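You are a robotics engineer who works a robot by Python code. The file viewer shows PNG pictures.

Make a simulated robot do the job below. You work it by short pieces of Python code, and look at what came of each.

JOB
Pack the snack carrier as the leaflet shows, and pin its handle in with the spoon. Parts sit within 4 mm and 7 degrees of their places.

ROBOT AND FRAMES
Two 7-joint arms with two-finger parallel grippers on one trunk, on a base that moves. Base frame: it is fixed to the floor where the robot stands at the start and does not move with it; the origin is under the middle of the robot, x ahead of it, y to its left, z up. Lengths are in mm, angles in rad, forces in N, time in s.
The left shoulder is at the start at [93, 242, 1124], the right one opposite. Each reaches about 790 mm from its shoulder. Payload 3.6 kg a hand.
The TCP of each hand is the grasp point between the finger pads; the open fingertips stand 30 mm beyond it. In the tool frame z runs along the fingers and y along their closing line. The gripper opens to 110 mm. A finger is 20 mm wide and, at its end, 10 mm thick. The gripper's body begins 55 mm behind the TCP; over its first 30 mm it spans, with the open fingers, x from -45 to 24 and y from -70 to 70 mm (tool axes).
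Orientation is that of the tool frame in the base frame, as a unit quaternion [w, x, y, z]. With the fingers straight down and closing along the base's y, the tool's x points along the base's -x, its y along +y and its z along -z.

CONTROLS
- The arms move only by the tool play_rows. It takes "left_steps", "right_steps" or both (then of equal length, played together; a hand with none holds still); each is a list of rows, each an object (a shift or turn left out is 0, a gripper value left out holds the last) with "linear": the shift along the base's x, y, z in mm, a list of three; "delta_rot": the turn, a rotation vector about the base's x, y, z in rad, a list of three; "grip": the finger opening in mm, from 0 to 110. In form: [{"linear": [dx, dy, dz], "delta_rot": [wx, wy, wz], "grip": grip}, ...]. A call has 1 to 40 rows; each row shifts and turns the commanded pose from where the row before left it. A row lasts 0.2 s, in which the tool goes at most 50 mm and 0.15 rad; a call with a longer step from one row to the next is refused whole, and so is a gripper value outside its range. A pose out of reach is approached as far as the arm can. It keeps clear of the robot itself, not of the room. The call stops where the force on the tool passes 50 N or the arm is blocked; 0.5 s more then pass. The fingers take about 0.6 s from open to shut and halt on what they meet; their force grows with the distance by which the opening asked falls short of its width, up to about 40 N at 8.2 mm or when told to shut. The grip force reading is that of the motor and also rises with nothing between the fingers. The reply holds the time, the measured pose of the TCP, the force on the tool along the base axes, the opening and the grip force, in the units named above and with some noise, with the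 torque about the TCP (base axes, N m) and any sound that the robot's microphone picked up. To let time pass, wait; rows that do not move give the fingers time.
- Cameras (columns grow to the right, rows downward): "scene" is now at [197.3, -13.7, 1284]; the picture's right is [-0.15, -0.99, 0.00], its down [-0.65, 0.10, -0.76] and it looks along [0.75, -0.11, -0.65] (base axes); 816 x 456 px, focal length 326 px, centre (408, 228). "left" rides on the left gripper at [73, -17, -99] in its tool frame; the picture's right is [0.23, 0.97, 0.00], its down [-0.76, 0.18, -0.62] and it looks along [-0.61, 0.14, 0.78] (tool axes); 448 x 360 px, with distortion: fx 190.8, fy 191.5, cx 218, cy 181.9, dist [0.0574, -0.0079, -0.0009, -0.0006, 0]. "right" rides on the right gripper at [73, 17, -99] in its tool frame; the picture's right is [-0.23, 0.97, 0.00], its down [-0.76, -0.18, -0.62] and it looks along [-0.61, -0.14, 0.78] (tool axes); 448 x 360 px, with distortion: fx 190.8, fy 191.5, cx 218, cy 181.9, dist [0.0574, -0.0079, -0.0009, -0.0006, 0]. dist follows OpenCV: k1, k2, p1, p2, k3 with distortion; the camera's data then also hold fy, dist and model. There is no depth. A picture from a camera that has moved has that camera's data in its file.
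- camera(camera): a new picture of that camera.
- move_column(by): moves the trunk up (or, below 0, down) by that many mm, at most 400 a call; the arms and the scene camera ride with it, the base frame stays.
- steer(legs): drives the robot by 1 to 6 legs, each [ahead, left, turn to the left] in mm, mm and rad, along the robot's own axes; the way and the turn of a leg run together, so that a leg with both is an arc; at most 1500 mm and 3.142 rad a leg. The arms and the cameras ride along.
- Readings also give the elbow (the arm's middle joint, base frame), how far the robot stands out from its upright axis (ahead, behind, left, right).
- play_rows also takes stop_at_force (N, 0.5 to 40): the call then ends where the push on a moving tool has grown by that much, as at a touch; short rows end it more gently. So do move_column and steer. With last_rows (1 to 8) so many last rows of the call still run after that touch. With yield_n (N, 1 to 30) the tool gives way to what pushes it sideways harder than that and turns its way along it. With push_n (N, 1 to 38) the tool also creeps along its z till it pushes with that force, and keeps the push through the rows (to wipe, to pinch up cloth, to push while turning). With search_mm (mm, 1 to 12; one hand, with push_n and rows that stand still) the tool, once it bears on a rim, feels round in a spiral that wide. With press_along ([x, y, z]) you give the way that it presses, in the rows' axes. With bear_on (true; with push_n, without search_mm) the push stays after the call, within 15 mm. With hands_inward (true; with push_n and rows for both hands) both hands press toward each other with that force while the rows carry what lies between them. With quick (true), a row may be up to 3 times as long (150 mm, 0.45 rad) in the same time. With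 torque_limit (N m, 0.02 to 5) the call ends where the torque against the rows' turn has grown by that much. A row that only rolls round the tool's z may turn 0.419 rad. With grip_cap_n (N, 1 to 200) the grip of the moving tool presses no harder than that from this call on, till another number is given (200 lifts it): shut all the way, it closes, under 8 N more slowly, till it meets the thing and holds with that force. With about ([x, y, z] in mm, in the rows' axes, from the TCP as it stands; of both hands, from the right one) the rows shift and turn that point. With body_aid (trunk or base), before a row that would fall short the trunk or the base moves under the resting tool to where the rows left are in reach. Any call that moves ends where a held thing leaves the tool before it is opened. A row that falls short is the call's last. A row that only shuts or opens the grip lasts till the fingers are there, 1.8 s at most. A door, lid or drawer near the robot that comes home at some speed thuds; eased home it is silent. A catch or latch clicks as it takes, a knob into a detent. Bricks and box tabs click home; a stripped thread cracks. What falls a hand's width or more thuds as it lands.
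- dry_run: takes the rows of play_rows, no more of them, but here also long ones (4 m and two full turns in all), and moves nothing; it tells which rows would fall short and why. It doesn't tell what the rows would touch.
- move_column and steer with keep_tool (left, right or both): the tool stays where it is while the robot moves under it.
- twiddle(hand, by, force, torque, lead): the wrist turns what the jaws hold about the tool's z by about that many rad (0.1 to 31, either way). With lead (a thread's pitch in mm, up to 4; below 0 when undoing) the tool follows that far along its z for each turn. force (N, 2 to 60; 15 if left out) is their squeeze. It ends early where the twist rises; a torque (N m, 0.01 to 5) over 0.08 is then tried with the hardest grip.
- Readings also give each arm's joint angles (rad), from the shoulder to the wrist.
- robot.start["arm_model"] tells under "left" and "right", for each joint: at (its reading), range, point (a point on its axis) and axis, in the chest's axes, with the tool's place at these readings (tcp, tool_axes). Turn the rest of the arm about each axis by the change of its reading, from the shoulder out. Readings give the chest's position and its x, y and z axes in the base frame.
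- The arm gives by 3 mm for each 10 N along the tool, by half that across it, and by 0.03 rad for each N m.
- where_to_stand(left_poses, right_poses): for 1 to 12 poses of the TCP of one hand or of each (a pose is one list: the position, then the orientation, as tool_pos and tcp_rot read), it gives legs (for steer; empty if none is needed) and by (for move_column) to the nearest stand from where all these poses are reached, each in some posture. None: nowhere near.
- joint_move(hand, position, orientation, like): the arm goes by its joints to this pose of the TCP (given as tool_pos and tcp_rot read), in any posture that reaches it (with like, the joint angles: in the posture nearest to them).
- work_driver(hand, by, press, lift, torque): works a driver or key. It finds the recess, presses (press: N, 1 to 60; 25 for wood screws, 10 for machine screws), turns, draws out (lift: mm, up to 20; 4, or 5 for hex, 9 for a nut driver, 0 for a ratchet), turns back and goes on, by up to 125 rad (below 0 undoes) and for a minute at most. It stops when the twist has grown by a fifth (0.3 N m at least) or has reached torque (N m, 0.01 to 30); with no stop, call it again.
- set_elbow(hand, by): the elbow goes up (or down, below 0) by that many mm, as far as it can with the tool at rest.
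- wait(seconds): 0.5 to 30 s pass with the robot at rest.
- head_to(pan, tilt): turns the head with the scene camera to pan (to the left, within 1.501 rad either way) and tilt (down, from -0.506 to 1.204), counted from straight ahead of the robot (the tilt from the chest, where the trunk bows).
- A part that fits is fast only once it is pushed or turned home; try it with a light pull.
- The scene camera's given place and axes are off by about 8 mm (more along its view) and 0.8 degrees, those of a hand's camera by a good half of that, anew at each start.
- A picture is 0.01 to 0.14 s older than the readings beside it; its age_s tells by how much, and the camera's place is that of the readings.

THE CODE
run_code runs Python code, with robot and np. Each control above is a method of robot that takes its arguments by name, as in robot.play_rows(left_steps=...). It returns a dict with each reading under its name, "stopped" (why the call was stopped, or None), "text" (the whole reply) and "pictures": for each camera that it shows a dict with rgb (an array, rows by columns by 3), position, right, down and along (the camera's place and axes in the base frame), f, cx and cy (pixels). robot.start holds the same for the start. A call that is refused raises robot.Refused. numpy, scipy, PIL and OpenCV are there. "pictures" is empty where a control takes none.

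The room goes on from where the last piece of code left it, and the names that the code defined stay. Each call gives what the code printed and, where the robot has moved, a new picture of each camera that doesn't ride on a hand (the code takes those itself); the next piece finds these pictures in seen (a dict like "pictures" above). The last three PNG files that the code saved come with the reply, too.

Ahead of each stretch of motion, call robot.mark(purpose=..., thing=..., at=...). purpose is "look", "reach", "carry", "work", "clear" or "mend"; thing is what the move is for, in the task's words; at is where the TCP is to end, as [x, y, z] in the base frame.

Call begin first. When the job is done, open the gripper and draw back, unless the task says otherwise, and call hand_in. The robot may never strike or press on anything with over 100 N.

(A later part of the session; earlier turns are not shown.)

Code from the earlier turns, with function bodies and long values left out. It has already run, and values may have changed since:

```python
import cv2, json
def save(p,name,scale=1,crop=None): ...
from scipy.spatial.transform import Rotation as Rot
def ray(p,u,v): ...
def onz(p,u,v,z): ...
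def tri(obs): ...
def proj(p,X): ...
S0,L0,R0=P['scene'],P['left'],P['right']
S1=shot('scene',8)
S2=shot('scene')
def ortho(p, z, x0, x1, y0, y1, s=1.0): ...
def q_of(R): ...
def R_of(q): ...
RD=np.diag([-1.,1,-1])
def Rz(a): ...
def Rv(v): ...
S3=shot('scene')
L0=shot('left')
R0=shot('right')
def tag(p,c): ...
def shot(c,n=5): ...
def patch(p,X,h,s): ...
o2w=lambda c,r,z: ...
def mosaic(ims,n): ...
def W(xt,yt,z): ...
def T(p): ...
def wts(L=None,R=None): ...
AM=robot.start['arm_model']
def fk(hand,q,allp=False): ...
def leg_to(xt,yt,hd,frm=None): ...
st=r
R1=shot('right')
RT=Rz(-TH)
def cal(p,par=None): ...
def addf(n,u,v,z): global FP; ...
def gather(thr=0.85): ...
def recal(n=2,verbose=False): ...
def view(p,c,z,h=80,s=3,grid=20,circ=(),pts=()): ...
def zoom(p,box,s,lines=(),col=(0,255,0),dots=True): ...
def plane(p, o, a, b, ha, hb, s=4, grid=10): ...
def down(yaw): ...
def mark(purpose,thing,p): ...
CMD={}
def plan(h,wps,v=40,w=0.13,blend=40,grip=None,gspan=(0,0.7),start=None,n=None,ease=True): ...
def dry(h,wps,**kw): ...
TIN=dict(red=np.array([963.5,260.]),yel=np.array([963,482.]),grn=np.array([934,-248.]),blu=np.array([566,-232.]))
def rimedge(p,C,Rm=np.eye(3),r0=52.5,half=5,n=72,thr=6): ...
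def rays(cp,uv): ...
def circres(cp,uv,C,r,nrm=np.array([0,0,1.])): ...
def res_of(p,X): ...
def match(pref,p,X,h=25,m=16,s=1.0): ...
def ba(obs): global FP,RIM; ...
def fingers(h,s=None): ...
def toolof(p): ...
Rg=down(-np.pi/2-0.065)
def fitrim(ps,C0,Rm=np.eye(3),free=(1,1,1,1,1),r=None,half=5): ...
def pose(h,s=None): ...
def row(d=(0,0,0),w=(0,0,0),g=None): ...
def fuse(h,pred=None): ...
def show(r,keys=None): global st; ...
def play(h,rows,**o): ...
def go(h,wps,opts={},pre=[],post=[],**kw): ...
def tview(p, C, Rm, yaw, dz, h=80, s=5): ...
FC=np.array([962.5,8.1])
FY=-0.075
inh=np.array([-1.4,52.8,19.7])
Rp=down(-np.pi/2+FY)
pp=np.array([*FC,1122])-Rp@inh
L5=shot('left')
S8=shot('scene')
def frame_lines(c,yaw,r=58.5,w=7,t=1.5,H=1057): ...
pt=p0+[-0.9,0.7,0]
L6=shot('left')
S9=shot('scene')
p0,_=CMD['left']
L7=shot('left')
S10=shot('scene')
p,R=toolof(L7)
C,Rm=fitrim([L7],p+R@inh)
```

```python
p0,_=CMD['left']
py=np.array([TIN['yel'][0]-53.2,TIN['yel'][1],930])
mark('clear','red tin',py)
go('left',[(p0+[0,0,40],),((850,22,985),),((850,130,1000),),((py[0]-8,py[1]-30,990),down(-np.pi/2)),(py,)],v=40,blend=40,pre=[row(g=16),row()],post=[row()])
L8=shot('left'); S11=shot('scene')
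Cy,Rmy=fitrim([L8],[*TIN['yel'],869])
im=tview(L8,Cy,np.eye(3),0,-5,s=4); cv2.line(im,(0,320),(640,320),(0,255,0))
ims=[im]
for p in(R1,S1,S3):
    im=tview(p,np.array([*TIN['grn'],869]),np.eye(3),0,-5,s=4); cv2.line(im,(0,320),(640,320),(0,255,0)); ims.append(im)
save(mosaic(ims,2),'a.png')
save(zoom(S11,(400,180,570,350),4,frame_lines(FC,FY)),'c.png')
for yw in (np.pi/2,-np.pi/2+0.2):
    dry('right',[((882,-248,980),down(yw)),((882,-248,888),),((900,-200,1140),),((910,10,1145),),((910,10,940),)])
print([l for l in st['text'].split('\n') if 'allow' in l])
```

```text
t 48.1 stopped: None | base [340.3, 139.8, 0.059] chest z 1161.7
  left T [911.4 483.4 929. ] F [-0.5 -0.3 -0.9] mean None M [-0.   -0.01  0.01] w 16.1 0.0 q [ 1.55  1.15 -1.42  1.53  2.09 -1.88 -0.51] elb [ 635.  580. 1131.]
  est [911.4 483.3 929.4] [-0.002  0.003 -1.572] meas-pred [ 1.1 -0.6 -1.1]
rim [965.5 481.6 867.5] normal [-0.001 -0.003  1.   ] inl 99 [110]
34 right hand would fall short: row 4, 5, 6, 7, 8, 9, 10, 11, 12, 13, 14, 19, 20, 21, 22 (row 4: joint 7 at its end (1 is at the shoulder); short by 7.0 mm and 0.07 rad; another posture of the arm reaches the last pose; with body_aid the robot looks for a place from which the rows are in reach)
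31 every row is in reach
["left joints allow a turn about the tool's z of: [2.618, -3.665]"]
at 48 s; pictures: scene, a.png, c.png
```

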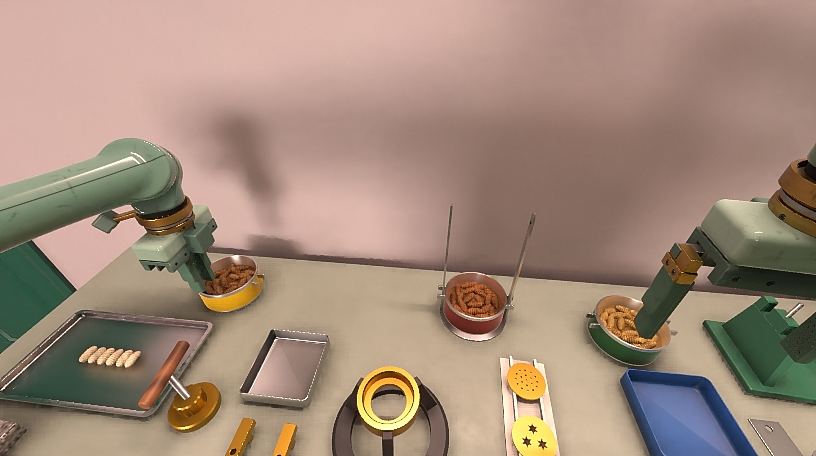

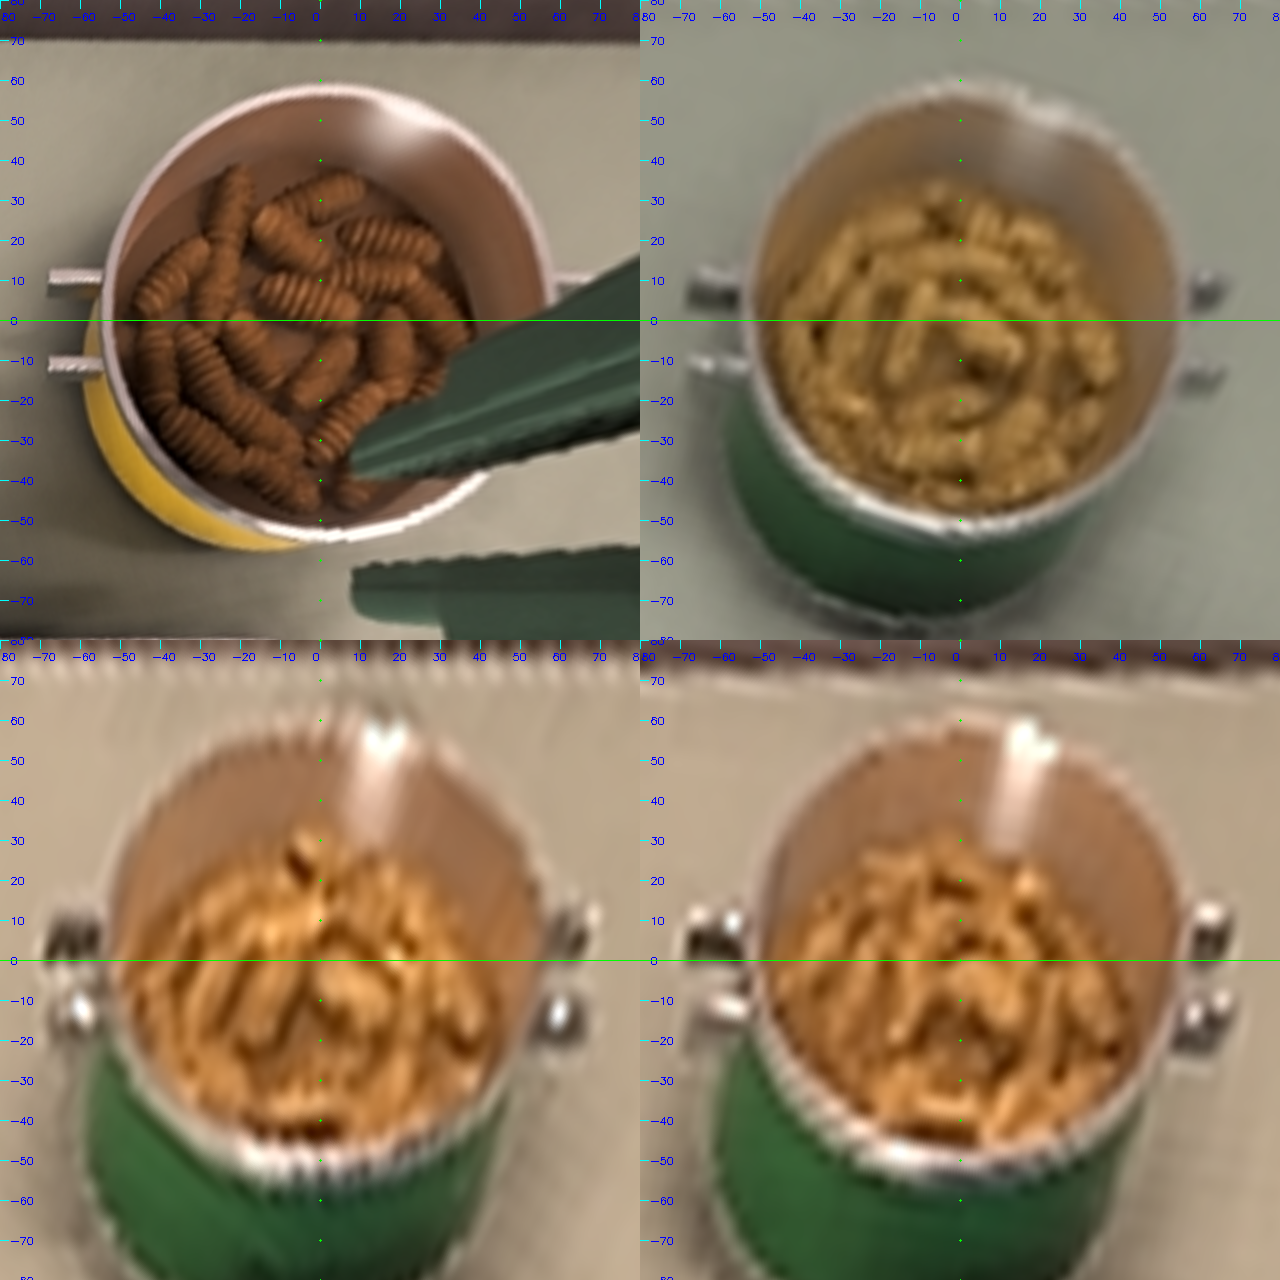

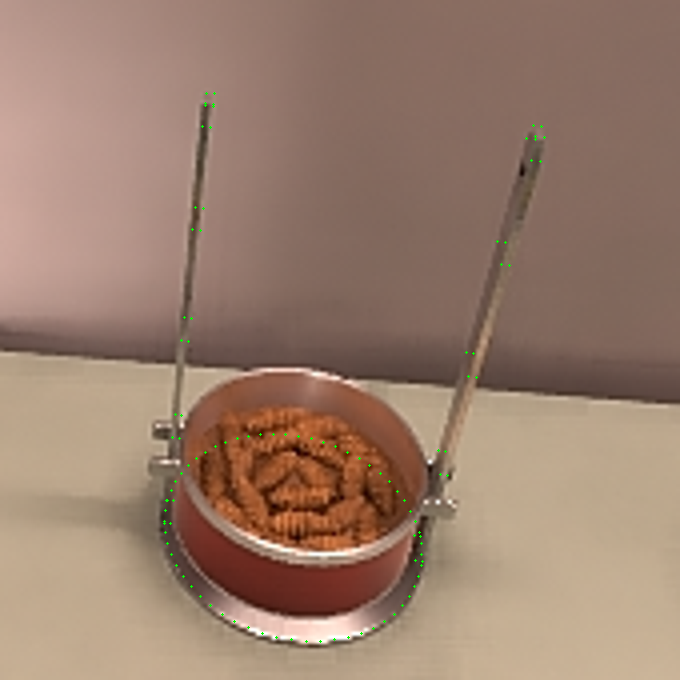

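```python
print('leaflet TL',tri([(cal(S1),362,247),(cal(S2),792.6,334)]), tri([(cal(S0),560,268),(cal(S3),542,161)]))
print('TR',tri([(cal(S0),731,80),(cal(S1),468,199.5)]), 'BL',onz(cal(S0),560,268,816.5),'BR',onz(cal(S0),725,227,816.5))
def chestT(s=None):
    s=s or st; return RT@np.array(s['chest position']), RT@np.array(s['chest axes']).T
def fkT(h,q,ch):
    p,R,pts=fk(h,q,True); return ch[0]+ch[1]@p, ch[1]@R, ch[0]+pts@ch[1].T
def ikstep(h,q,pt,Rt,ch,it=4,Wt=np.ones(7)):
    q=np.array(q,float); lim=np.array(AM[h]['range'])
    for i in range(it):
        p,R,_=fkT(h,q,ch); e=np.r_[(pt-p)/300,Rot.from_matrix(Rt@R.T).as_rotvec()]; J=np.zeros((6,7))
        for j in range(7):
            d=q.copy(); d[j]+=1e-4; p2,R2,_=fkT(h,d,ch); dR=R2@R.T; J[:,j]=np.r_[(p2-p)/300,(dR[2,1]-dR[1,2])/2,(dR[0,2]-dR[2,0])/2,(dR[1,0]-dR[0,1])/2]/1e-4
        q=q+Wt*(J.T@np.linalg.solve((J*Wt)@J.T+1e-4*np.eye(6),e)); q=np.clip(q,lim[:,0],lim[:,1])
    return q,np.linalg.norm(fkT(h,q,ch)[0]-pt)
def sim(h,wps,q=None,ch=None,every=3,**kw):
    ch=ch or chestT(); q=np.array(st[h+'_joint angles'] if q is None else q); p,R,_=fkT(h,q,ch); U,_,Vt=np.linalg.svd(R); R=U@Vt
    rows,_=plan(h,wps,start=(p,R),**kw); out=[]
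    for k,a in enumerate(rows):
        p=p+RT@a['linear']; R=Rv(RT@a['delta_rot'])@R; q,e=ikstep(h,q,p,R,ch); pts=fkT(h,q,ch)[2]; out.append(pts)
        if k%every==0 or k==len(rows)-1: print(k,p.round(),'elb',pts[3].round(),'q',q.round(2),'err',round(e,1))
    return q
q=sim('left',[((911,263,980),Rg),((911,263,887),)],q=[2.412,0.635,-1.803,1.864,2.758,-1.951,1.808],every=8)
q=sim('right',[((883,-259,980),down(-np.pi/2+.2)),((883,-259,888),)])
```

```text
leaflet TL (array([ 683.917, -466.757, 1066.348]), [0.8, 0.8]) (array([ 512.099, -453.099,  822.715]), [2.4, 2.4])
TR (array([ 638.216, -853.897, 1085.6  ]), [11.6, 11.6]) BL [ 518.993 -458.248  816.5  ] BR [ 512.439 -880.444  816.5  ]
0 [ 810.  204. 1143.] elb [ 699.  471. 1309.] q [ 2.39  0.64 -1.79  1.86  2.74 -1.96  1.77] err 0.0
8 [ 873.  241. 1041.] elb [ 731.  491. 1196.] q [ 1.92  0.73 -1.55  1.79  2.41 -2.06  0.77] err 0.0
16 [911. 263. 887.] elb [ 727.  486. 1081.] q [ 1.43  0.72 -1.37  1.63  1.95 -1.93 -0.03] err 0.0
0 [ 764. -172. 1089.] elb [ 596. -404. 1238.] q [ 2.14  0.93 -1.63  2.05 -1.95  2.08 -2.67] err 0.0
3 [ 798. -197. 1058.] elb [ 601. -407. 1218.] q [ 2.05  0.94 -1.65  1.94 -2.02  2.03 -2.41] err 0.0
6 [ 836. -224. 1023.] elb [ 609. -404. 1198.] q [ 1.94  0.93 -1.65  1.79 -2.08  1.97 -2.14] err 0.0
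9 [ 873. -252.  989.] elb [ 622. -397. 1177.] q [ 1.84  0.88 -1.64  1.6  -2.12  1.91 -1.86] err 0.0
12 [ 883. -259.  902.] elb [ 629. -391. 1134.] q [ 1.64  0.85 -1.62  1.52 -2.15  1.72 -1.72] err 0.0
13 [ 883. -259.  888.] elb [ 629. -390. 1127.] q [ 1.61  0.85 -1.62  1.51 -2.16  1.69 -1.71] err 0.0
at 48 s; pictures: none, as the robot has not moved
```

```python
PH=0.2; gy=-0.01
pg=np.array([*(TIN['grn']-53.2*np.array([np.cos(PH+gy),np.sin(PH+gy)])),925]); Rg=down(-np.pi/2+PH+gy)
mark('reach','green tin',pg-[0,0,36])
go('right',[(pg+[0,0,50],Rg),(pg,)],grip=16,post=[row()])
R2=shot('right'); S12=shot('scene')
Cg,Rmg=fitrim([R2],[*TIN['grn'],869])
save(R2,'a.png',2.5)
save(zoom(R2,(150,120,300,240),6,fingers('right'),dots=False),'b.png')
im=tview(R2,Cg,np.eye(3),0,-5,s=4); cv2.line(im,(0,320),(640,320),(0,255,0)); save(im,'c.png')
```

```text
t 51.7 stopped: None | base [340.3, 139.9, 0.059] chest z 1161.6
  right T [ 881.9 -258.8  926.3] F [-0.4 -0.3  0.6] mean None M [0.01 0.04 0.  ] w 16.9 0.1 q [ 1.7   0.86 -1.63  1.54 -2.15  1.77 -1.73] elb [ 619. -398. 1144.]
  est [ 882.1 -258.5  925.7] [-0.002  0.001 -1.381] meas-pred [-2.3 -0.1  1.3]
rim [ 935.6 -249.2  869.6] normal [ 0.009 -0.004  1.   ] inl 92 [110]
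at 52 s; pictures: scene, a.png, b.png, c.png
```

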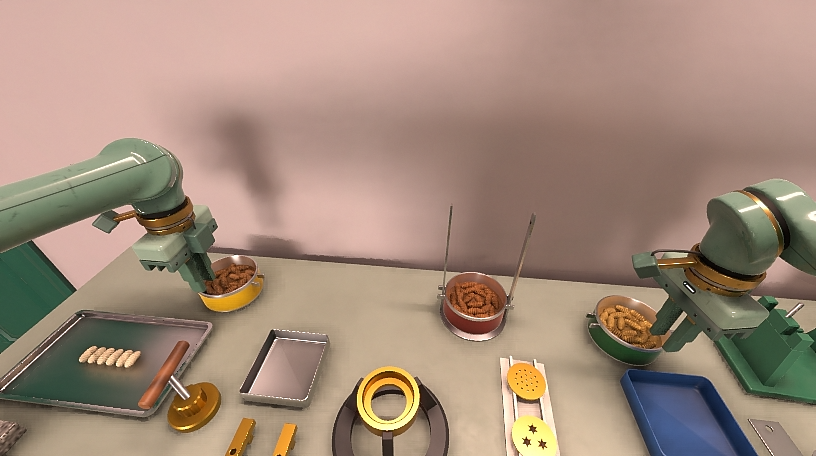

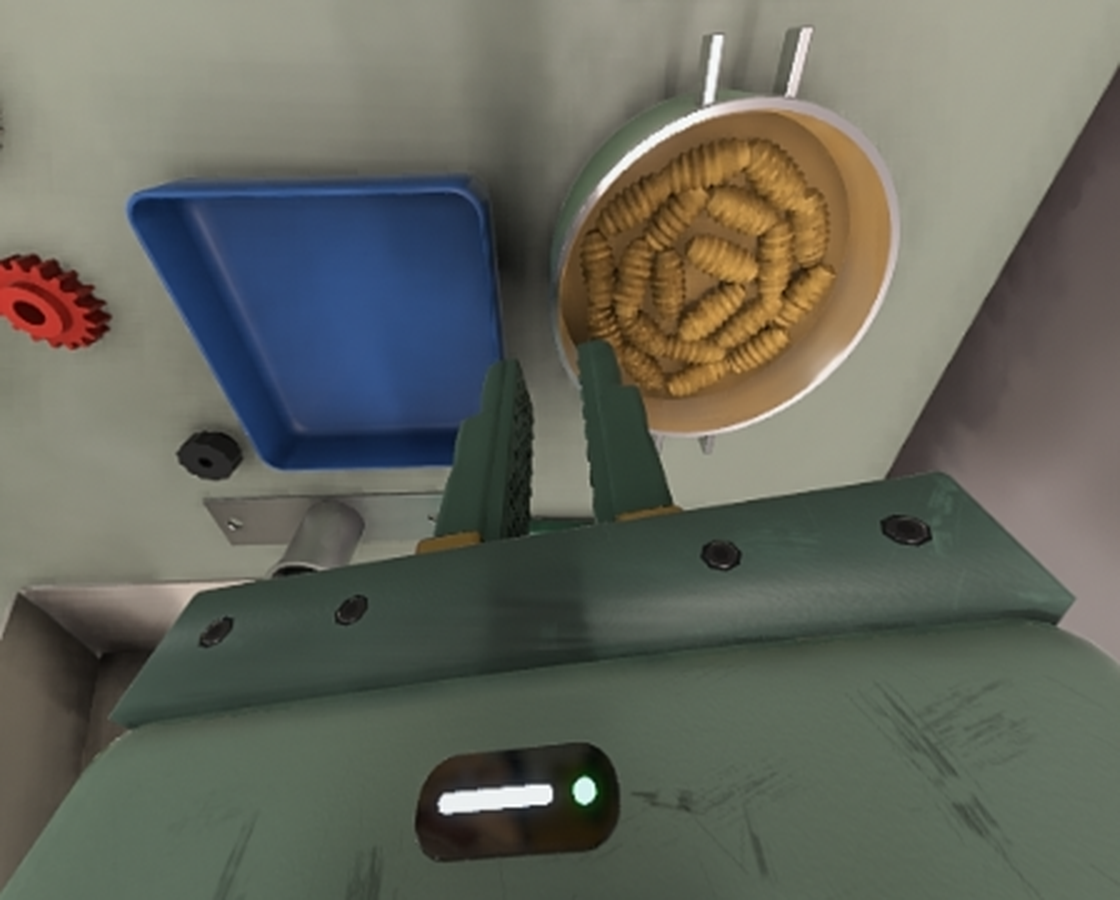

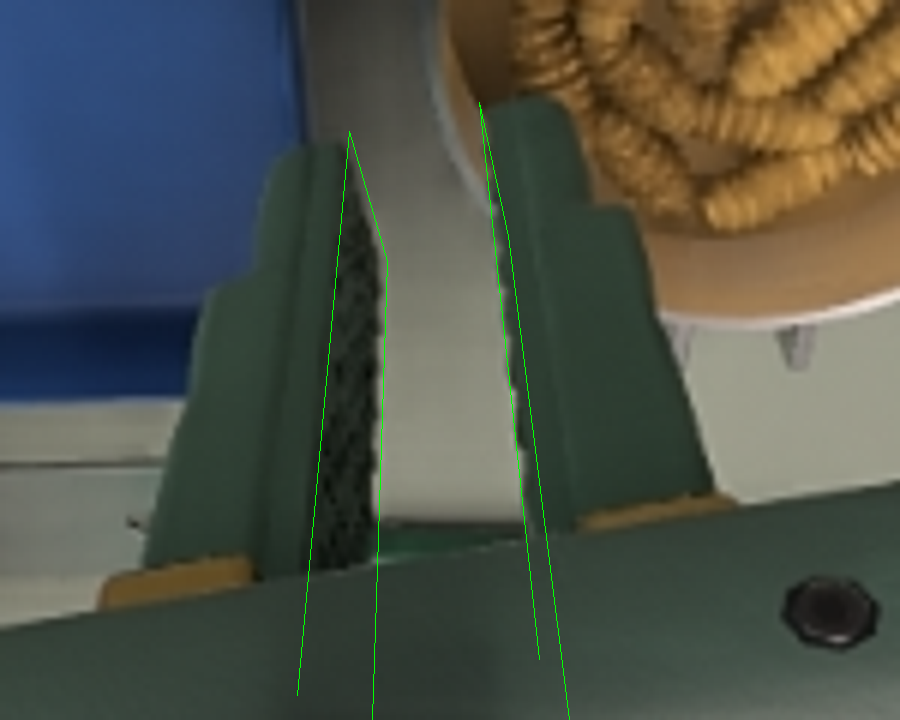

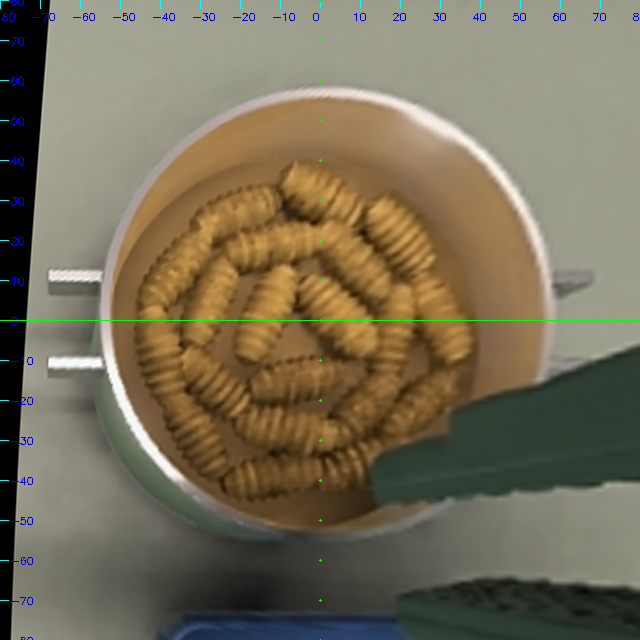

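```python
def pinch(h,pic,C,ang,name,nextp):
    pc,_=toolof(pic); p0,_=CMD[h]
    t=np.array([*(C[:2]-53.0*np.array([np.cos(ang),np.sin(ang)])),0]); t[:2]+=(p0-pc)[:2]*0.7; t[2]=888.3
    print('target',t,p0-pc)
    mark('reach',name,t)
    r=go(h,[(t+[0,0,22],down(-np.pi/2+ang)),(t,)],v=9,blend=8,ease=False,opts=dict(stop_at_force=4))
    if r['stopped'] and CMD[h][0][2]>891: raise Exception('early touch')
    play(h,[row(g=0),row()])
    mark('carry',name,nextp)
    play(h,[row((0,0,z)) for z in(3,8,12,12,7)]+[row(),row()])
    q=shot(h); p,R=toolof(q); C,Rm=fitrim([q],p+R@[0,53,19.5]); ih=R.T@(C-p); print('in hand',ih,R.T@Rm[:,2])
    return q,C,Rm,ih
R3,C,Rm,inh=pinch('right',R2,Cg,0.2,'green tin',(910,0,945))
im=tview(R3,C,Rm,0,-5,s=5); cv2.line(im,(0,400),(800,400),(0,255,0)); save(im,'c.png')
print(Rot.from_matrix(toolof(R3)[1]@RD.T).as_rotvec())
```

```text
target [ 885.146 -259.862  888.3  ] [ 2.105 -0.245 -0.708]
t 53.7 stopped: None | base [340.3, 139.8, 0.059] chest z 1161.6
  right T [ 884.8 -260.5  886.1] F [ 0.2 -0.9 -0.4] mean None M [-0.   -0.01 -0.01] w 16.9 0.1 q [ 1.61  0.84 -1.63  1.5  -2.16  1.68 -1.7 ] elb [ 625. -395. 1128.]
  est [ 884.9 -260.   887.7] [ 0.    -0.001 -1.371] meas-pred [-0.9 -0.5 -1.7]
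t 54.5 stopped: None | base [340.3, 139.8, 0.059] chest z 1161.7
  right T [ 885.  -260.7  886.2] F [-0.9 -0.4  0.8] mean [0.05, 0.03, 0.57] M [0.01 0.01 0.02] w 1.9 39.7 q [ 1.61  0.84 -1.63  1.49 -2.15  1.68 -1.71] elb [ 625. -395. 1128.]
  est [ 884.8 -260.2  887.5] [ 0.    -0.002 -1.37 ] meas-pred [-0.3 -0.6 -1. ]
t 56.0 stopped: None | base [340.3, 139.8, 0.059] chest z 1161.6
  right T [ 887.1 -262.2  929.3] F [ 0.4  0.3 -2.3] mean [0.03, -0.18, -2.12] M [-0.02  0.12  0.  ] w 1.9 40.2 q [ 1.7   0.85 -1.64  1.51 -2.14  1.77 -1.75] elb [ 622. -395. 1148.]
  est [ 885.  -260.6  929.4] [-0.001 -0.002 -1.371] meas-pred [ 1.  -1.2 -0.3]
rim [ 937.6 -250.7  910. ] normal [0.012 0.005 1.   ] inl 90 [101]
in hand [-0.783 54.211 18.824] [ 0.001  0.01  -1.   ]
[-0.004  0.001 -1.372]
at 56 s; pictures: scene, c.png
```

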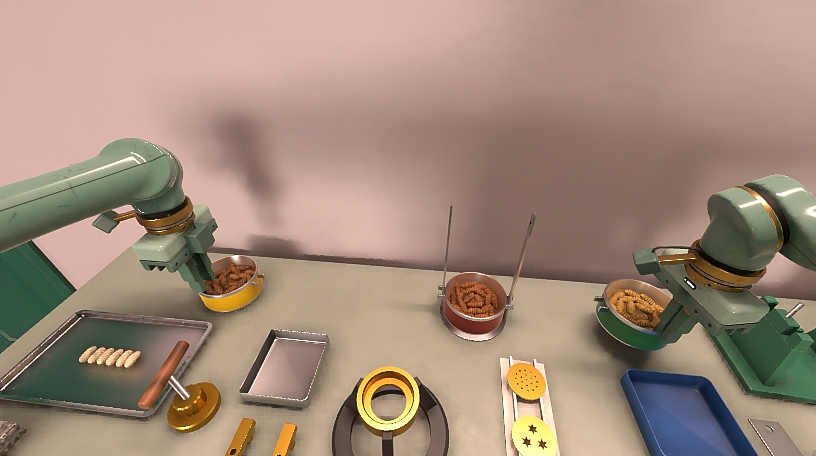

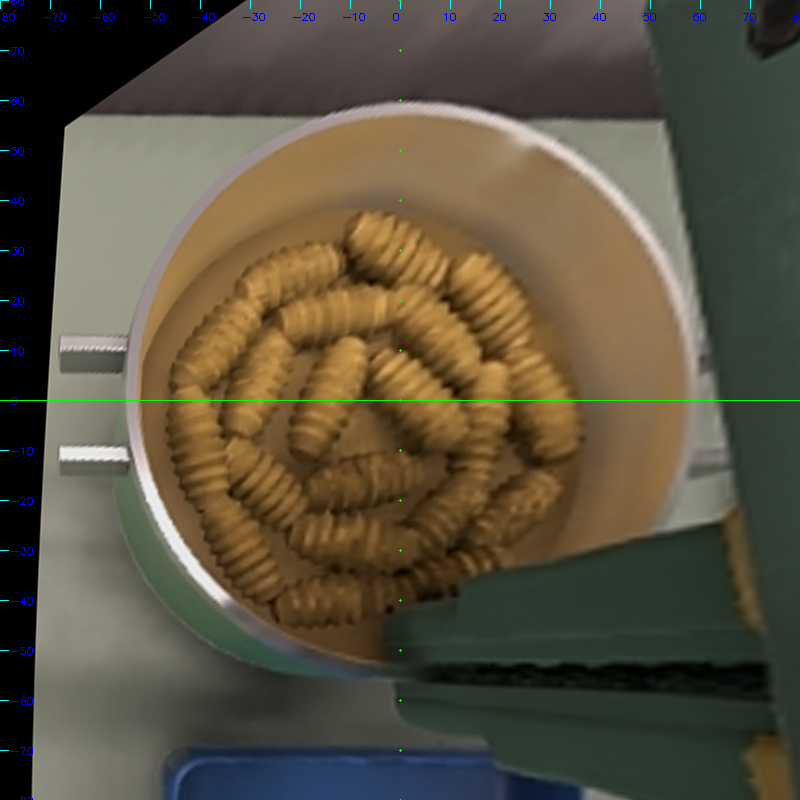

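```python
FC=np.array([962.6,8.3])
Rp=down(-1.372+FY); pp=np.array([*FC,1122])-Rp@inh; print(pp)
go('right',[((893,-225,1100),),((pp[0]-4,-160,1149),Rp),(pp,)],v=32,blend=50,post=[row()])
R4=shot('right'); S13=shot('scene')
p,R=toolof(R4); C,Rm=fitrim([R4],p+R@inh); print(R.T@(C-p),R.T@Rm[:,2])
Cr,_=fitrim([R4],[*FC,872.5],free=(1,1,0,0,0))
save(zoom(R4,(170,0,400,130),5,frame_lines(FC,FY),dots=False),'b.png')
def tin_lines(C,yaw):
    A=Rz(yaw); o=[[C+[54*np.cos(a),54*np.sin(a),0] for a in np.linspace(0,6.283,50)]]
    for sx in(1,-1):
        for sy in(1,-1): o.append([C+A@[sx*10.7,sy*y,z] for y,z in[(54,-5),(68,-5),(68,-13),(54,-13)]])
    return o
save(zoom(S13,(420,120,590,350),4,frame_lines(FC,FY)+tin_lines(C,FY)),'c.png')
```

```text
[ 908.707    2.384 1140.824]
t 59.6 stopped: None | base [340.3, 139.8, 0.059] chest z 1161.7
  right T [ 908.7    1.4 1142.2] F [ 0.6 -0.1 -1.7] mean None M [-0.01  0.12  0.  ] w 1.9 40.4 q [ 2.1   0.16 -1.56  1.12 -2.07  2.22 -1.57] elb [ 710. -208. 1264.]
  est [ 908.8    2.3 1141.2] [-0.    -0.    -1.447] meas-pred [ 0.4 -0.4  1.2]
rim [ 963.2    8.4 1123.3] normal [ 0.01  -0.003  1.   ] inl 91 [101]
[-0.68  53.877 18.504] [-0.004  0.01  -1.   ]
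rim [964.3   8.4 872.5] normal [0. 0. 1.] inl 54 [74]
at 60 s; pictures: scene, b.png, c.png
```

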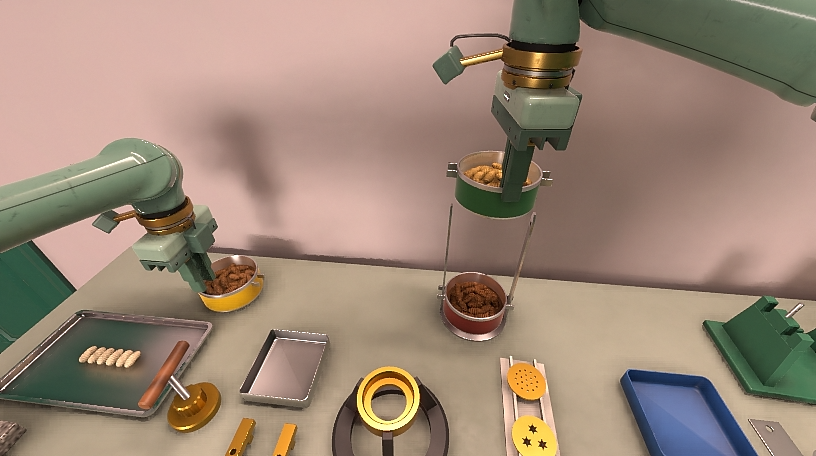

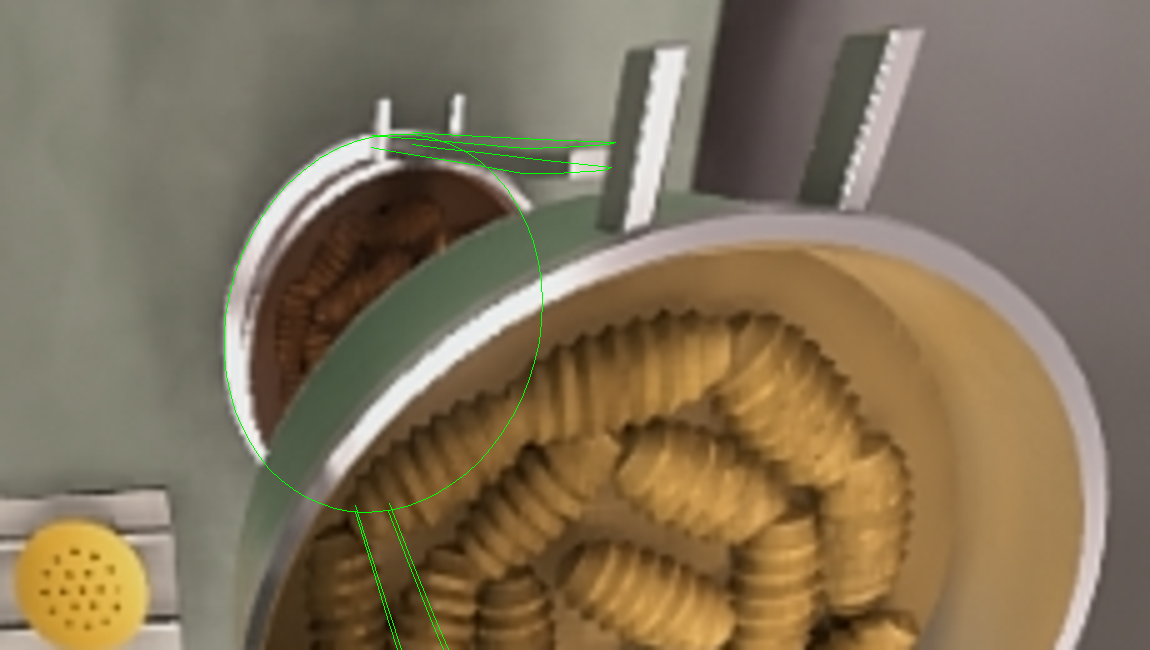

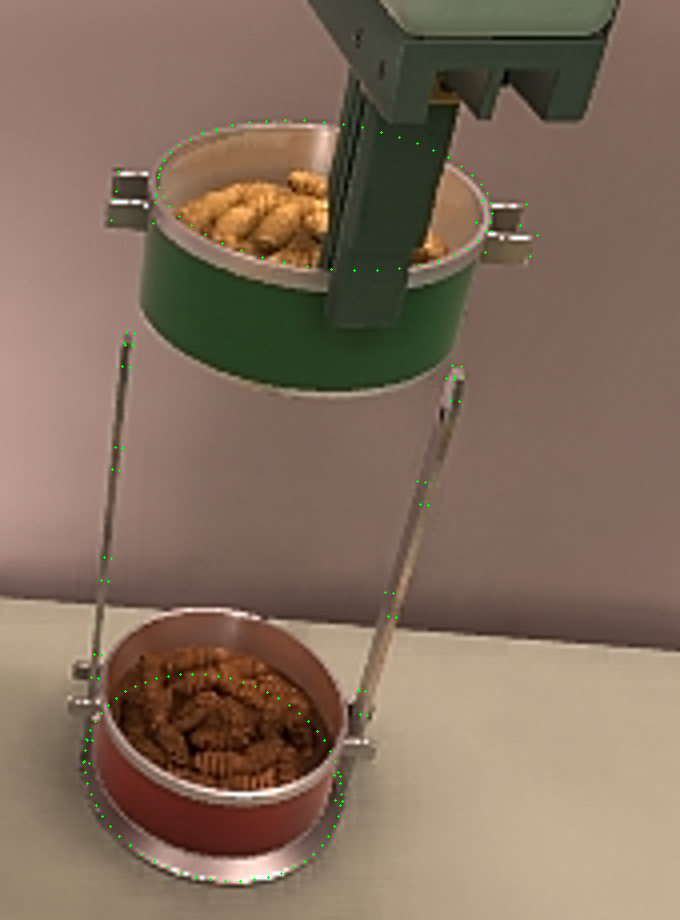

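```python
def lower(h,dxy,zseat,Rp,name):
    p0,_=CMD[h]; pt=p0+[*dxy,0]
    mark('carry',name,(pt[0],pt[1],zseat))
    r=go(h,[(pt-[0,0,8],Rp),((pt[0],pt[1],1066),)],v=10,blend=3,ease=False,opts=dict(stop_at_force=3.5))
    if r['stopped']: raise Exception('touch at the top')
    if 1066-zseat>40: go(h,[((pt[0],pt[1],zseat+11),Rp)],v=16)
    return go(h,[((pt[0],pt[1],zseat-8),Rp)],v=2.5,ease=False,opts=dict(stop_at_force=3))
lower('right',(-0.2,-0.3),941,Rp,'green tin')
R5=shot('right'); S14=shot('scene')
p,R=toolof(R5); C,Rm=fitrim([R5],p+R@inh); print(R.T@(C-p),R.T@Rm[:,2])
save(zoom(R5,(190,0,448,230),4),'b.png')
save(zoom(S14,(420,190,560,350),6),'c.png')
```

```text
t 63.1 stopped: None | base [340.3, 139.8, 0.059] chest z 1162.1
  right T [ 910.     1.2 1065.7] F [-0.2  0.1 -2.5] mean None M [-0.    0.12  0.  ] w 1.9 40.2 q [ 1.92  0.2  -1.53  1.25 -2.14  2.09 -1.43] elb [ 721. -226. 1212.]
  est [ 908.8    2.  1065.7] [ 0.    -0.    -1.447] meas-pred [ 0.7  0.2 -0.9]
t 65.2 stopped: None | base [340.3, 139.9, 0.059] chest z 1162.0
  right T [910.3   1.7 950.9] F [-0.3 -0.5 -2. ] mean None M [-0.01  0.1  -0.01] w 1.9 40.0 q [ 1.71  0.22 -1.57  1.31 -2.21  1.88 -1.3 ] elb [ 723. -231. 1146.]
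  est [908.9   2.  951.8] [-0.     0.    -1.447] meas-pred [ 1.   0.  -0.7]
t 67.5 stopped: stopped in row 8 (right hand): the force on the tool changed by as much as was asked; the commanded pose now lies on the row's line, as far along as the tool got | base [340.3, 139.8, 0.059] chest z 1162.1
  right T [909.5   1.6 936.5] F [ 0.1  1.  -0.6] mean None M [-0.07  0.    0.05] w 1.9 39.5 q [ 1.66  0.22 -1.55  1.31 -2.25  1.88 -1.3 ] elb [ 721. -229. 1134.]
  est [909.4   2.1 936.4] [ 0.005 -0.005 -1.447] meas-pred None
rim [963.    8.5 918.1] normal [ 0.001 -0.001  1.   ] inl 88 [101]
[-0.726 54.028 18.533] [-0.001  0.007 -1.   ]
at 67 s; pictures: scene, b.png, c.png
```

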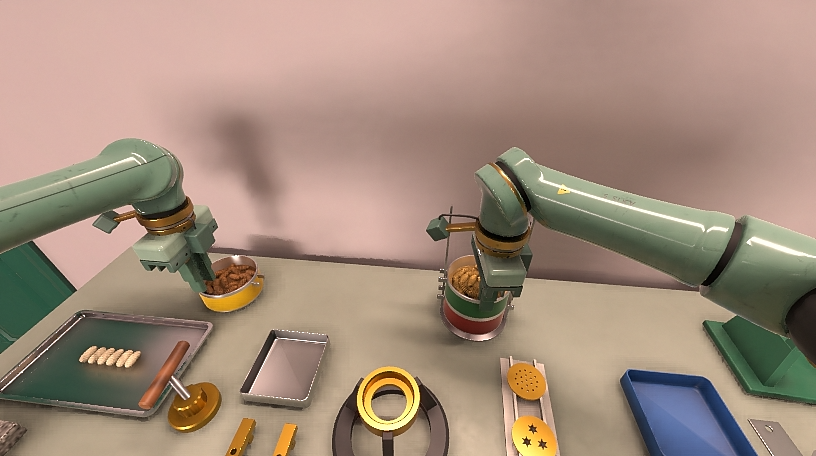

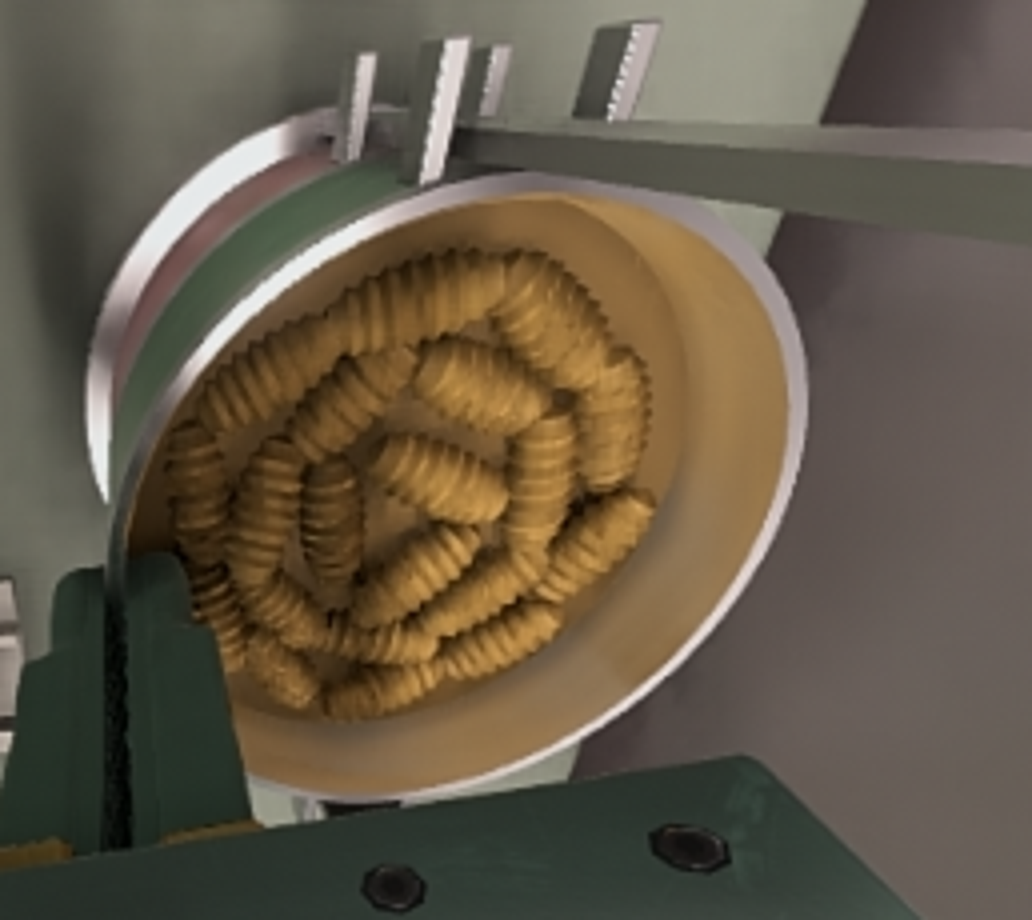

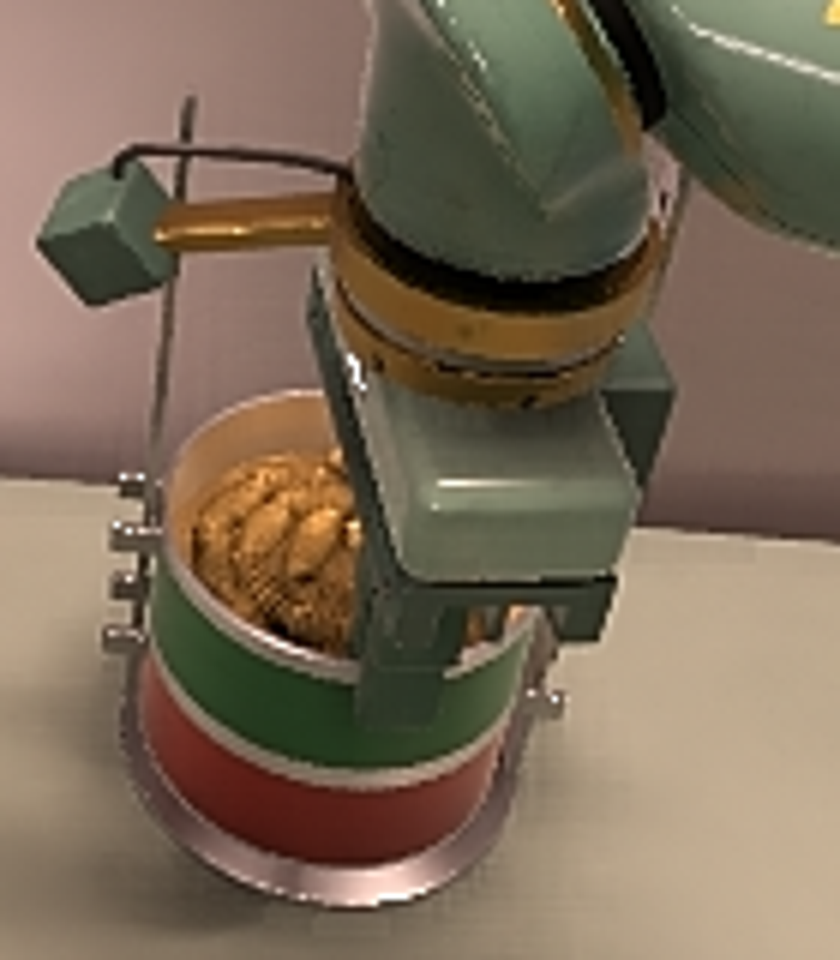

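```python
Cb,_=fitrim([R0,S3,S0],[566,-232,869],free=(1,1,0,0,0))
ims=[]
for p in(R0,S3,L0,R4):
    im=tview(p,Cb,np.eye(3),0,-5,s=3); cv2.line(im,(0,240),(640,240),(0,255,0)); ims.append(im)
save(mosaic(ims,2),'a.png')
pb=np.array([Cb[0]+53,Cb[1],925]); p0,_=CMD['right']
wps=[(p0+[0,0,40],),((845,-8,1020),),((pb[0]+20,pb[1]+10,990),down(-np.pi/2)),(pb,)]
q=sim('right',wps+[(pb-[0,0,37],)],every=4); dry('right',wps+[(pb-[0,0,37],)])
w2=[(pb+[0,0,20],),((760,-170,1080),down(-np.pi)),((870,-70,1149),down(-np.pi*1.4)),((909,12,1142),down(-1.5*np.pi+FY)),((909,12,1028),)]
q=sim('right',w2,q=q,every=4)
dry('right',wps+w2,v=100,w=0.3)
```

```text
rim [ 566.6 -233.8  869. ] normal [0. 0. 1.] inl 250 [120, 120, 120]
0 [910.   2. 949.] elb [ 729. -224. 1142.] q [ 1.69  0.22 -1.55  1.31 -2.24  1.9  -1.31] err 0.0
4 [ 815.  -39. 1016.] elb [ 700. -302. 1175.] q [ 1.79  0.49 -1.47  1.84 -2.2   2.06 -1.11] err 0.0
8 [ 706. -154. 1000.] elb [ 593. -418. 1159.] q [ 1.72  1.   -1.42  2.36 -2.18  2.05 -1.03] err 0.0
12 [ 622. -233.  931.] elb [ 452. -467. 1149.] q [ 1.52  1.48 -1.53  2.51 -2.3   1.8  -1.09] err 29.6
14 [ 620. -234.  888.] elb [ 456. -466. 1138.] q [ 1.41  1.46 -1.62  2.51 -2.42  1.67 -1.02] err 20.0
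15 right hand would fall short: row 12, 13, 14 (row 12: joint 4 at its end (1 is at the shoulder); short by 34.0 mm and 0.0 rad; the last pose is in reach with the trunk moved by 50.0 mm; with body_aid the robot looks for a place from which the rows are in reach)
0 [ 629. -246.  896.] elb [ 455. -466. 1141.] q [ 1.44  1.47 -1.6   2.51 -2.39  1.72 -1.03] err 9.2
4 [ 649. -221.  973.] elb [ 493. -461. 1153.] q [ 1.62  1.35 -1.42  2.51 -2.22  1.99 -0.76] err 8.1
8 [ 696. -199. 1019.] elb [ 550. -442. 1161.] q [ 1.7   1.16 -1.32  2.37 -2.18  2.16 -0.31] err 0.0
12 [ 744. -177. 1064.] elb [ 599. -414. 1175.] q [ 1.78  0.98 -1.26  2.16 -2.21  2.32  0.1 ] err 0.0
16 [ 790. -143. 1099.] elb [ 646. -374. 1189.] q [ 1.83  0.77 -1.24  1.94 -2.31  2.45  0.51] err 0.0
20 [ 834. -102. 1127.] elb [ 685. -323. 1204.] q [ 1.87  0.57 -1.23  1.69 -2.43  2.56  0.9 ] err 0.0
24 [ 881.  -48. 1147.] elb [ 715. -253. 1218.] q [ 1.91  0.32 -1.22  1.37 -2.58  2.64  1.27] err 0.0
28 [ 909.   12. 1071.] elb [ 735. -196. 1160.] q [ 1.71  0.13 -1.15  1.23 -2.76  2.54  1.61] err 0.0
30 [ 909.   12. 1028.] elb [ 733. -199. 1128.] q [ 1.61  0.13 -1.14  1.28 -2.8   2.47  1.66] err 0.0
19 right hand would fall short: row 5, 6, 7 (row 5: joint 4 at its end (1 is at the shoulder); short by 8.0 mm and 0.0 rad; another posture of the arm reaches the last pose; with body_aid the robot looks for a place from which the rows are in reach)
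at 67 s; pictures: scene, a.png
```

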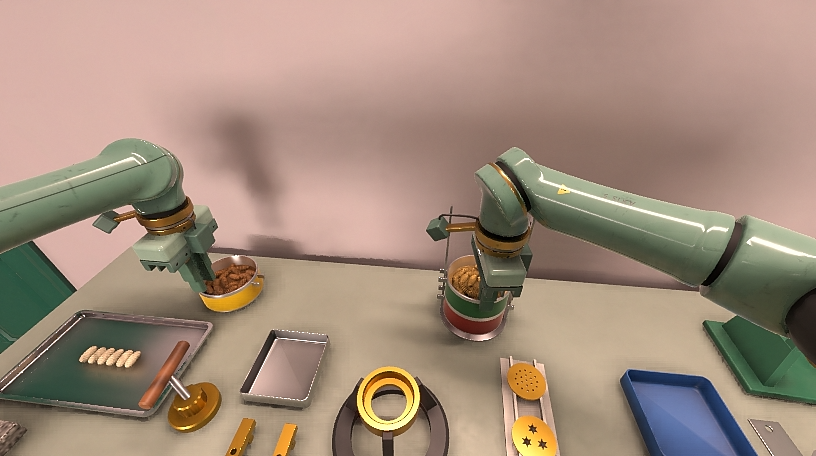

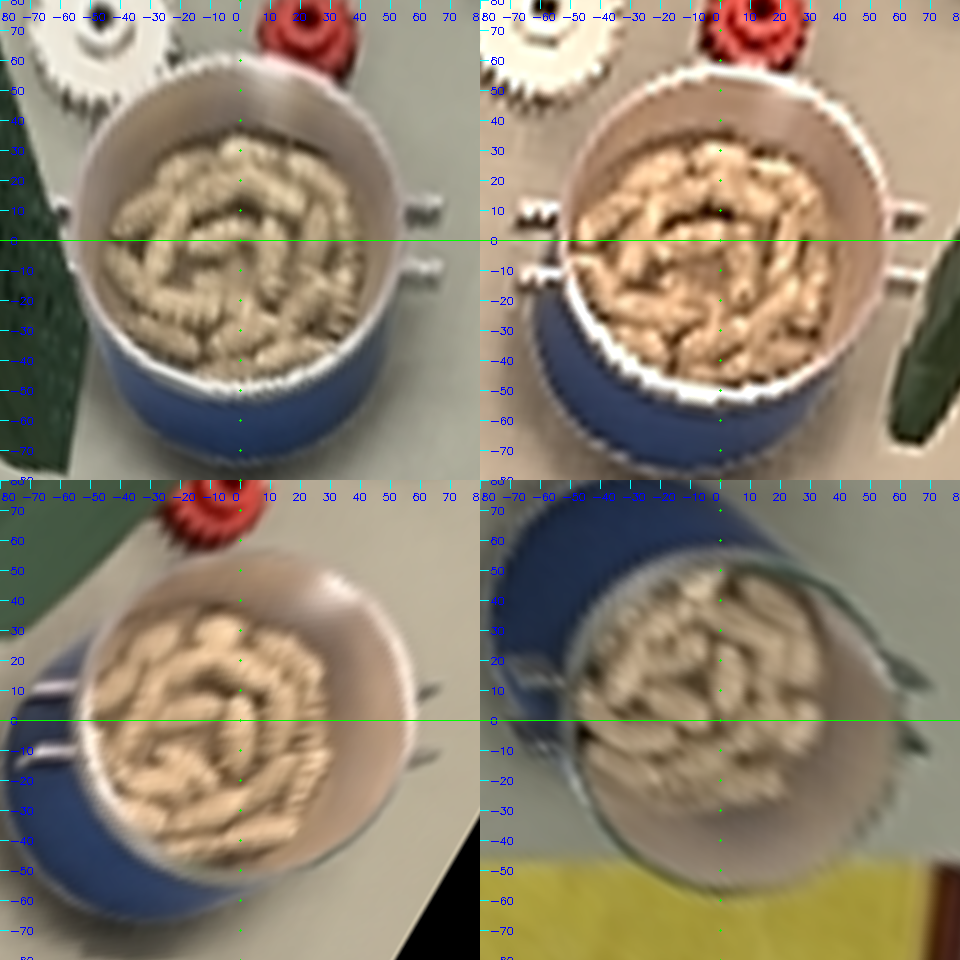

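```python
p0,_=CMD['right']
mark('clear','green tin',(710,-160,1000))
go('right',[(p0+[0,0,40],),((845,-8,1020),),((710,-160,1000),down(-np.pi/2))],pre=[row(g=16),row()])
L8=shot('left'); Cy2,_=fitrim([L8],[*TIN['yel'],869],free=(1,1,1,0,0))
fuse('left',CMD['left'])
L9,C,Rm,inh=pinch('left',L8,Cy2,0.0,'yellow tin',(910,13,984))
im=tview(L9,C,Rm,0,-5,s=5); cv2.line(im,(0,400),(800,400),(0,255,0)); save(im,'c.png')
print(Rot.from_matrix(toolof(L9)[1]@RD.T).as_rotvec())
```

```text
t 70.5 stopped: None | base [340.3, 139.9, 0.059] chest z 1161.1
  right T [ 710.5 -159.1 1001.5] F [ 0.2 -0.8  0. ] mean None M [-0.01 -0.02 -0.03] w 16.3 0.0 q [ 1.73  1.01 -1.43  2.33 -2.17  2.05 -1.03] elb [ 586. -430. 1160.]
  est [ 710.2 -159.3 1001.1] [-0.003  0.003 -1.57 ] meas-pred [0.5 1.3 2.1]
rim [965.5 481.7 867.5] normal [0. 0. 1.] inl 99 [110]
  est [911.6 483.2 929.2] [-0.002  0.004 -1.573] meas-pred [ 0.7 -0.5 -0.7]
target [911.765 482.161 888.3  ] [-0.983  0.631  0.552]
t 72.7 stopped: None | base [340.3, 139.8, 0.059] chest z 1161.1
  left T [912.  482.1 889.1] F [-0.7  0.7  0. ] mean None M [-0.02 -0.03  0.03] w 16.1 0.1 q [ 1.46  1.13 -1.42  1.5   2.   -1.76 -0.57] elb [ 635.  575. 1121.]
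  est [911.9 482.3 888.6] [-0.001  0.002 -1.572] meas-pred [0.3 0.4 1. ]
t 73.5 stopped: None | base [340.3, 139.9, 0.059] chest z 1161.1
  left T [911.9 482.2 889. ] F [-0.4  0.8  0.7] mean [-0.02, -0.35, -0.07] M [0.   0.   0.05] w 4.0 39.5 q [ 1.46  1.14 -1.42  1.51  1.99 -1.75 -0.57] elb [ 638.  574. 1120.]
  est [911.9 482.3 888.7] [ 0.     0.001 -1.572] meas-pred [0.3 0.1 0.3]
t 75.1 stopped: None | base [340.3, 139.8, 0.059] chest z 1161.0
  left T [911.1 482.7 930.4] F [ 0.6 -0.2 -2. ] mean [0.13, 0.11, -2.09] M [ 0.04  0.13 -0.03] w 4.0 39.6 q [ 1.54  1.16 -1.4   1.54  2.08 -1.88 -0.51] elb [ 633.  578. 1130.]
  est [911.6 482.5 930.7] [ 0.     0.001 -1.572] meas-pred [-1.3  0.6 -0. ]
rim [963.  481.3 909.5] normal [ 0.006 -0.003  1.   ] inl 90 [108]
in hand [-1.563 52.802 21.413] [ 0.001  0.006 -1.   ]
[ 0.003  0.003 -1.574]
at 75 s; pictures: scene, c.png
```

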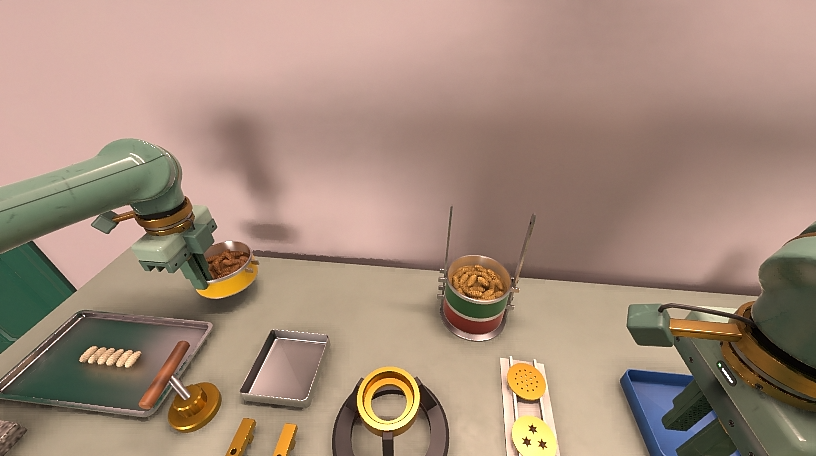

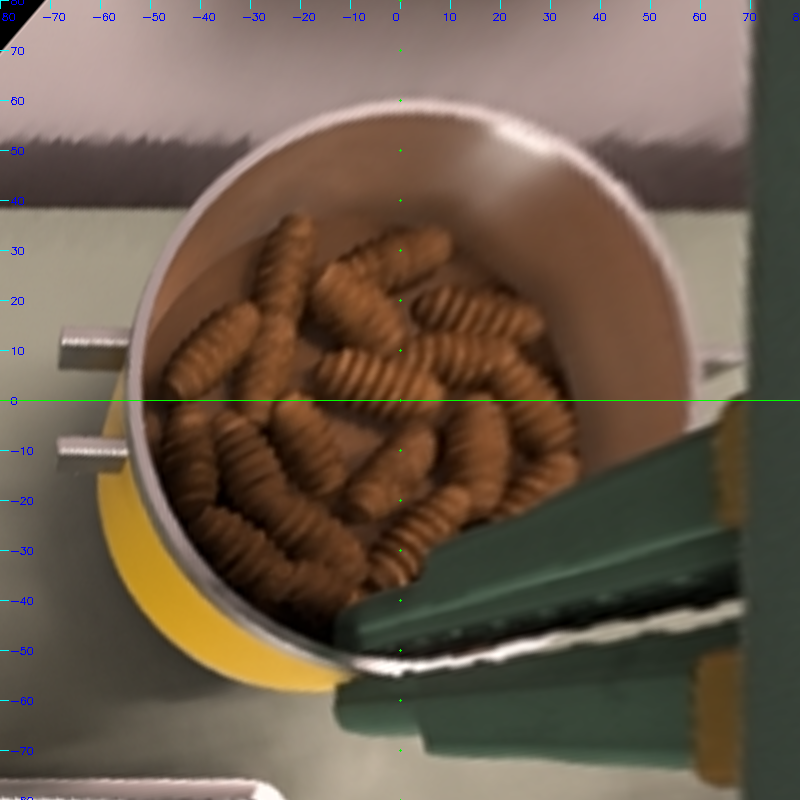

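```python
Rp=down(-1.574+0.02+FY); pp=np.array([*FC,1122])-Rp@inh; print(pp)
go('left',[((908,300,1100),),((pp[0],175,1151),Rp),(pp,)],v=32,blend=50,post=[row()])
L10=shot('left'); S15=shot('scene')
p,R=toolof(L10); C,Rm=fitrim([L10],p+R@inh); print(R.T@(C-p),R.T@Rm[:,2])
Cr,_=fitrim([L10],[*FC,918],free=(1,1,0,0,0))
save(zoom(L10,(170,0,380,130),5,frame_lines(FC,FY),dots=False),'b.png')
save(zoom(S15,(420,120,590,350),4,frame_lines(FC,FY)+tin_lines(C,FY)),'c.png')
```

```text
[ 909.978   12.932 1143.413]
t 80.2 stopped: None | base [340.3, 139.8, 0.059] chest z 1161.0
  left T [ 911.5   10.9 1142.9] F [-0.8  0.1 -2.5] mean None M [ 0.02  0.14 -0.01] w 4.1 40.1 q [ 2.1  -0.1  -1.56  0.84  2.64 -2.23  0.23] elb [ 745.  237. 1265.]
  est [ 910.5   12.7 1143.3] [-0.001 -0.001 -1.629] meas-pred [ 1.9 -0.8 -0.5]
rim [ 964.9    8.8 1121.3] normal [0.009 0.004 1.   ] inl 93 [105]
[-1.559 52.838 21.622] [ 0.001  0.008 -1.   ]
rim [963.2  10.6 918. ] normal [0. 0. 1.] inl 51 [70]
at 80 s; pictures: scene, b.png, c.png
```

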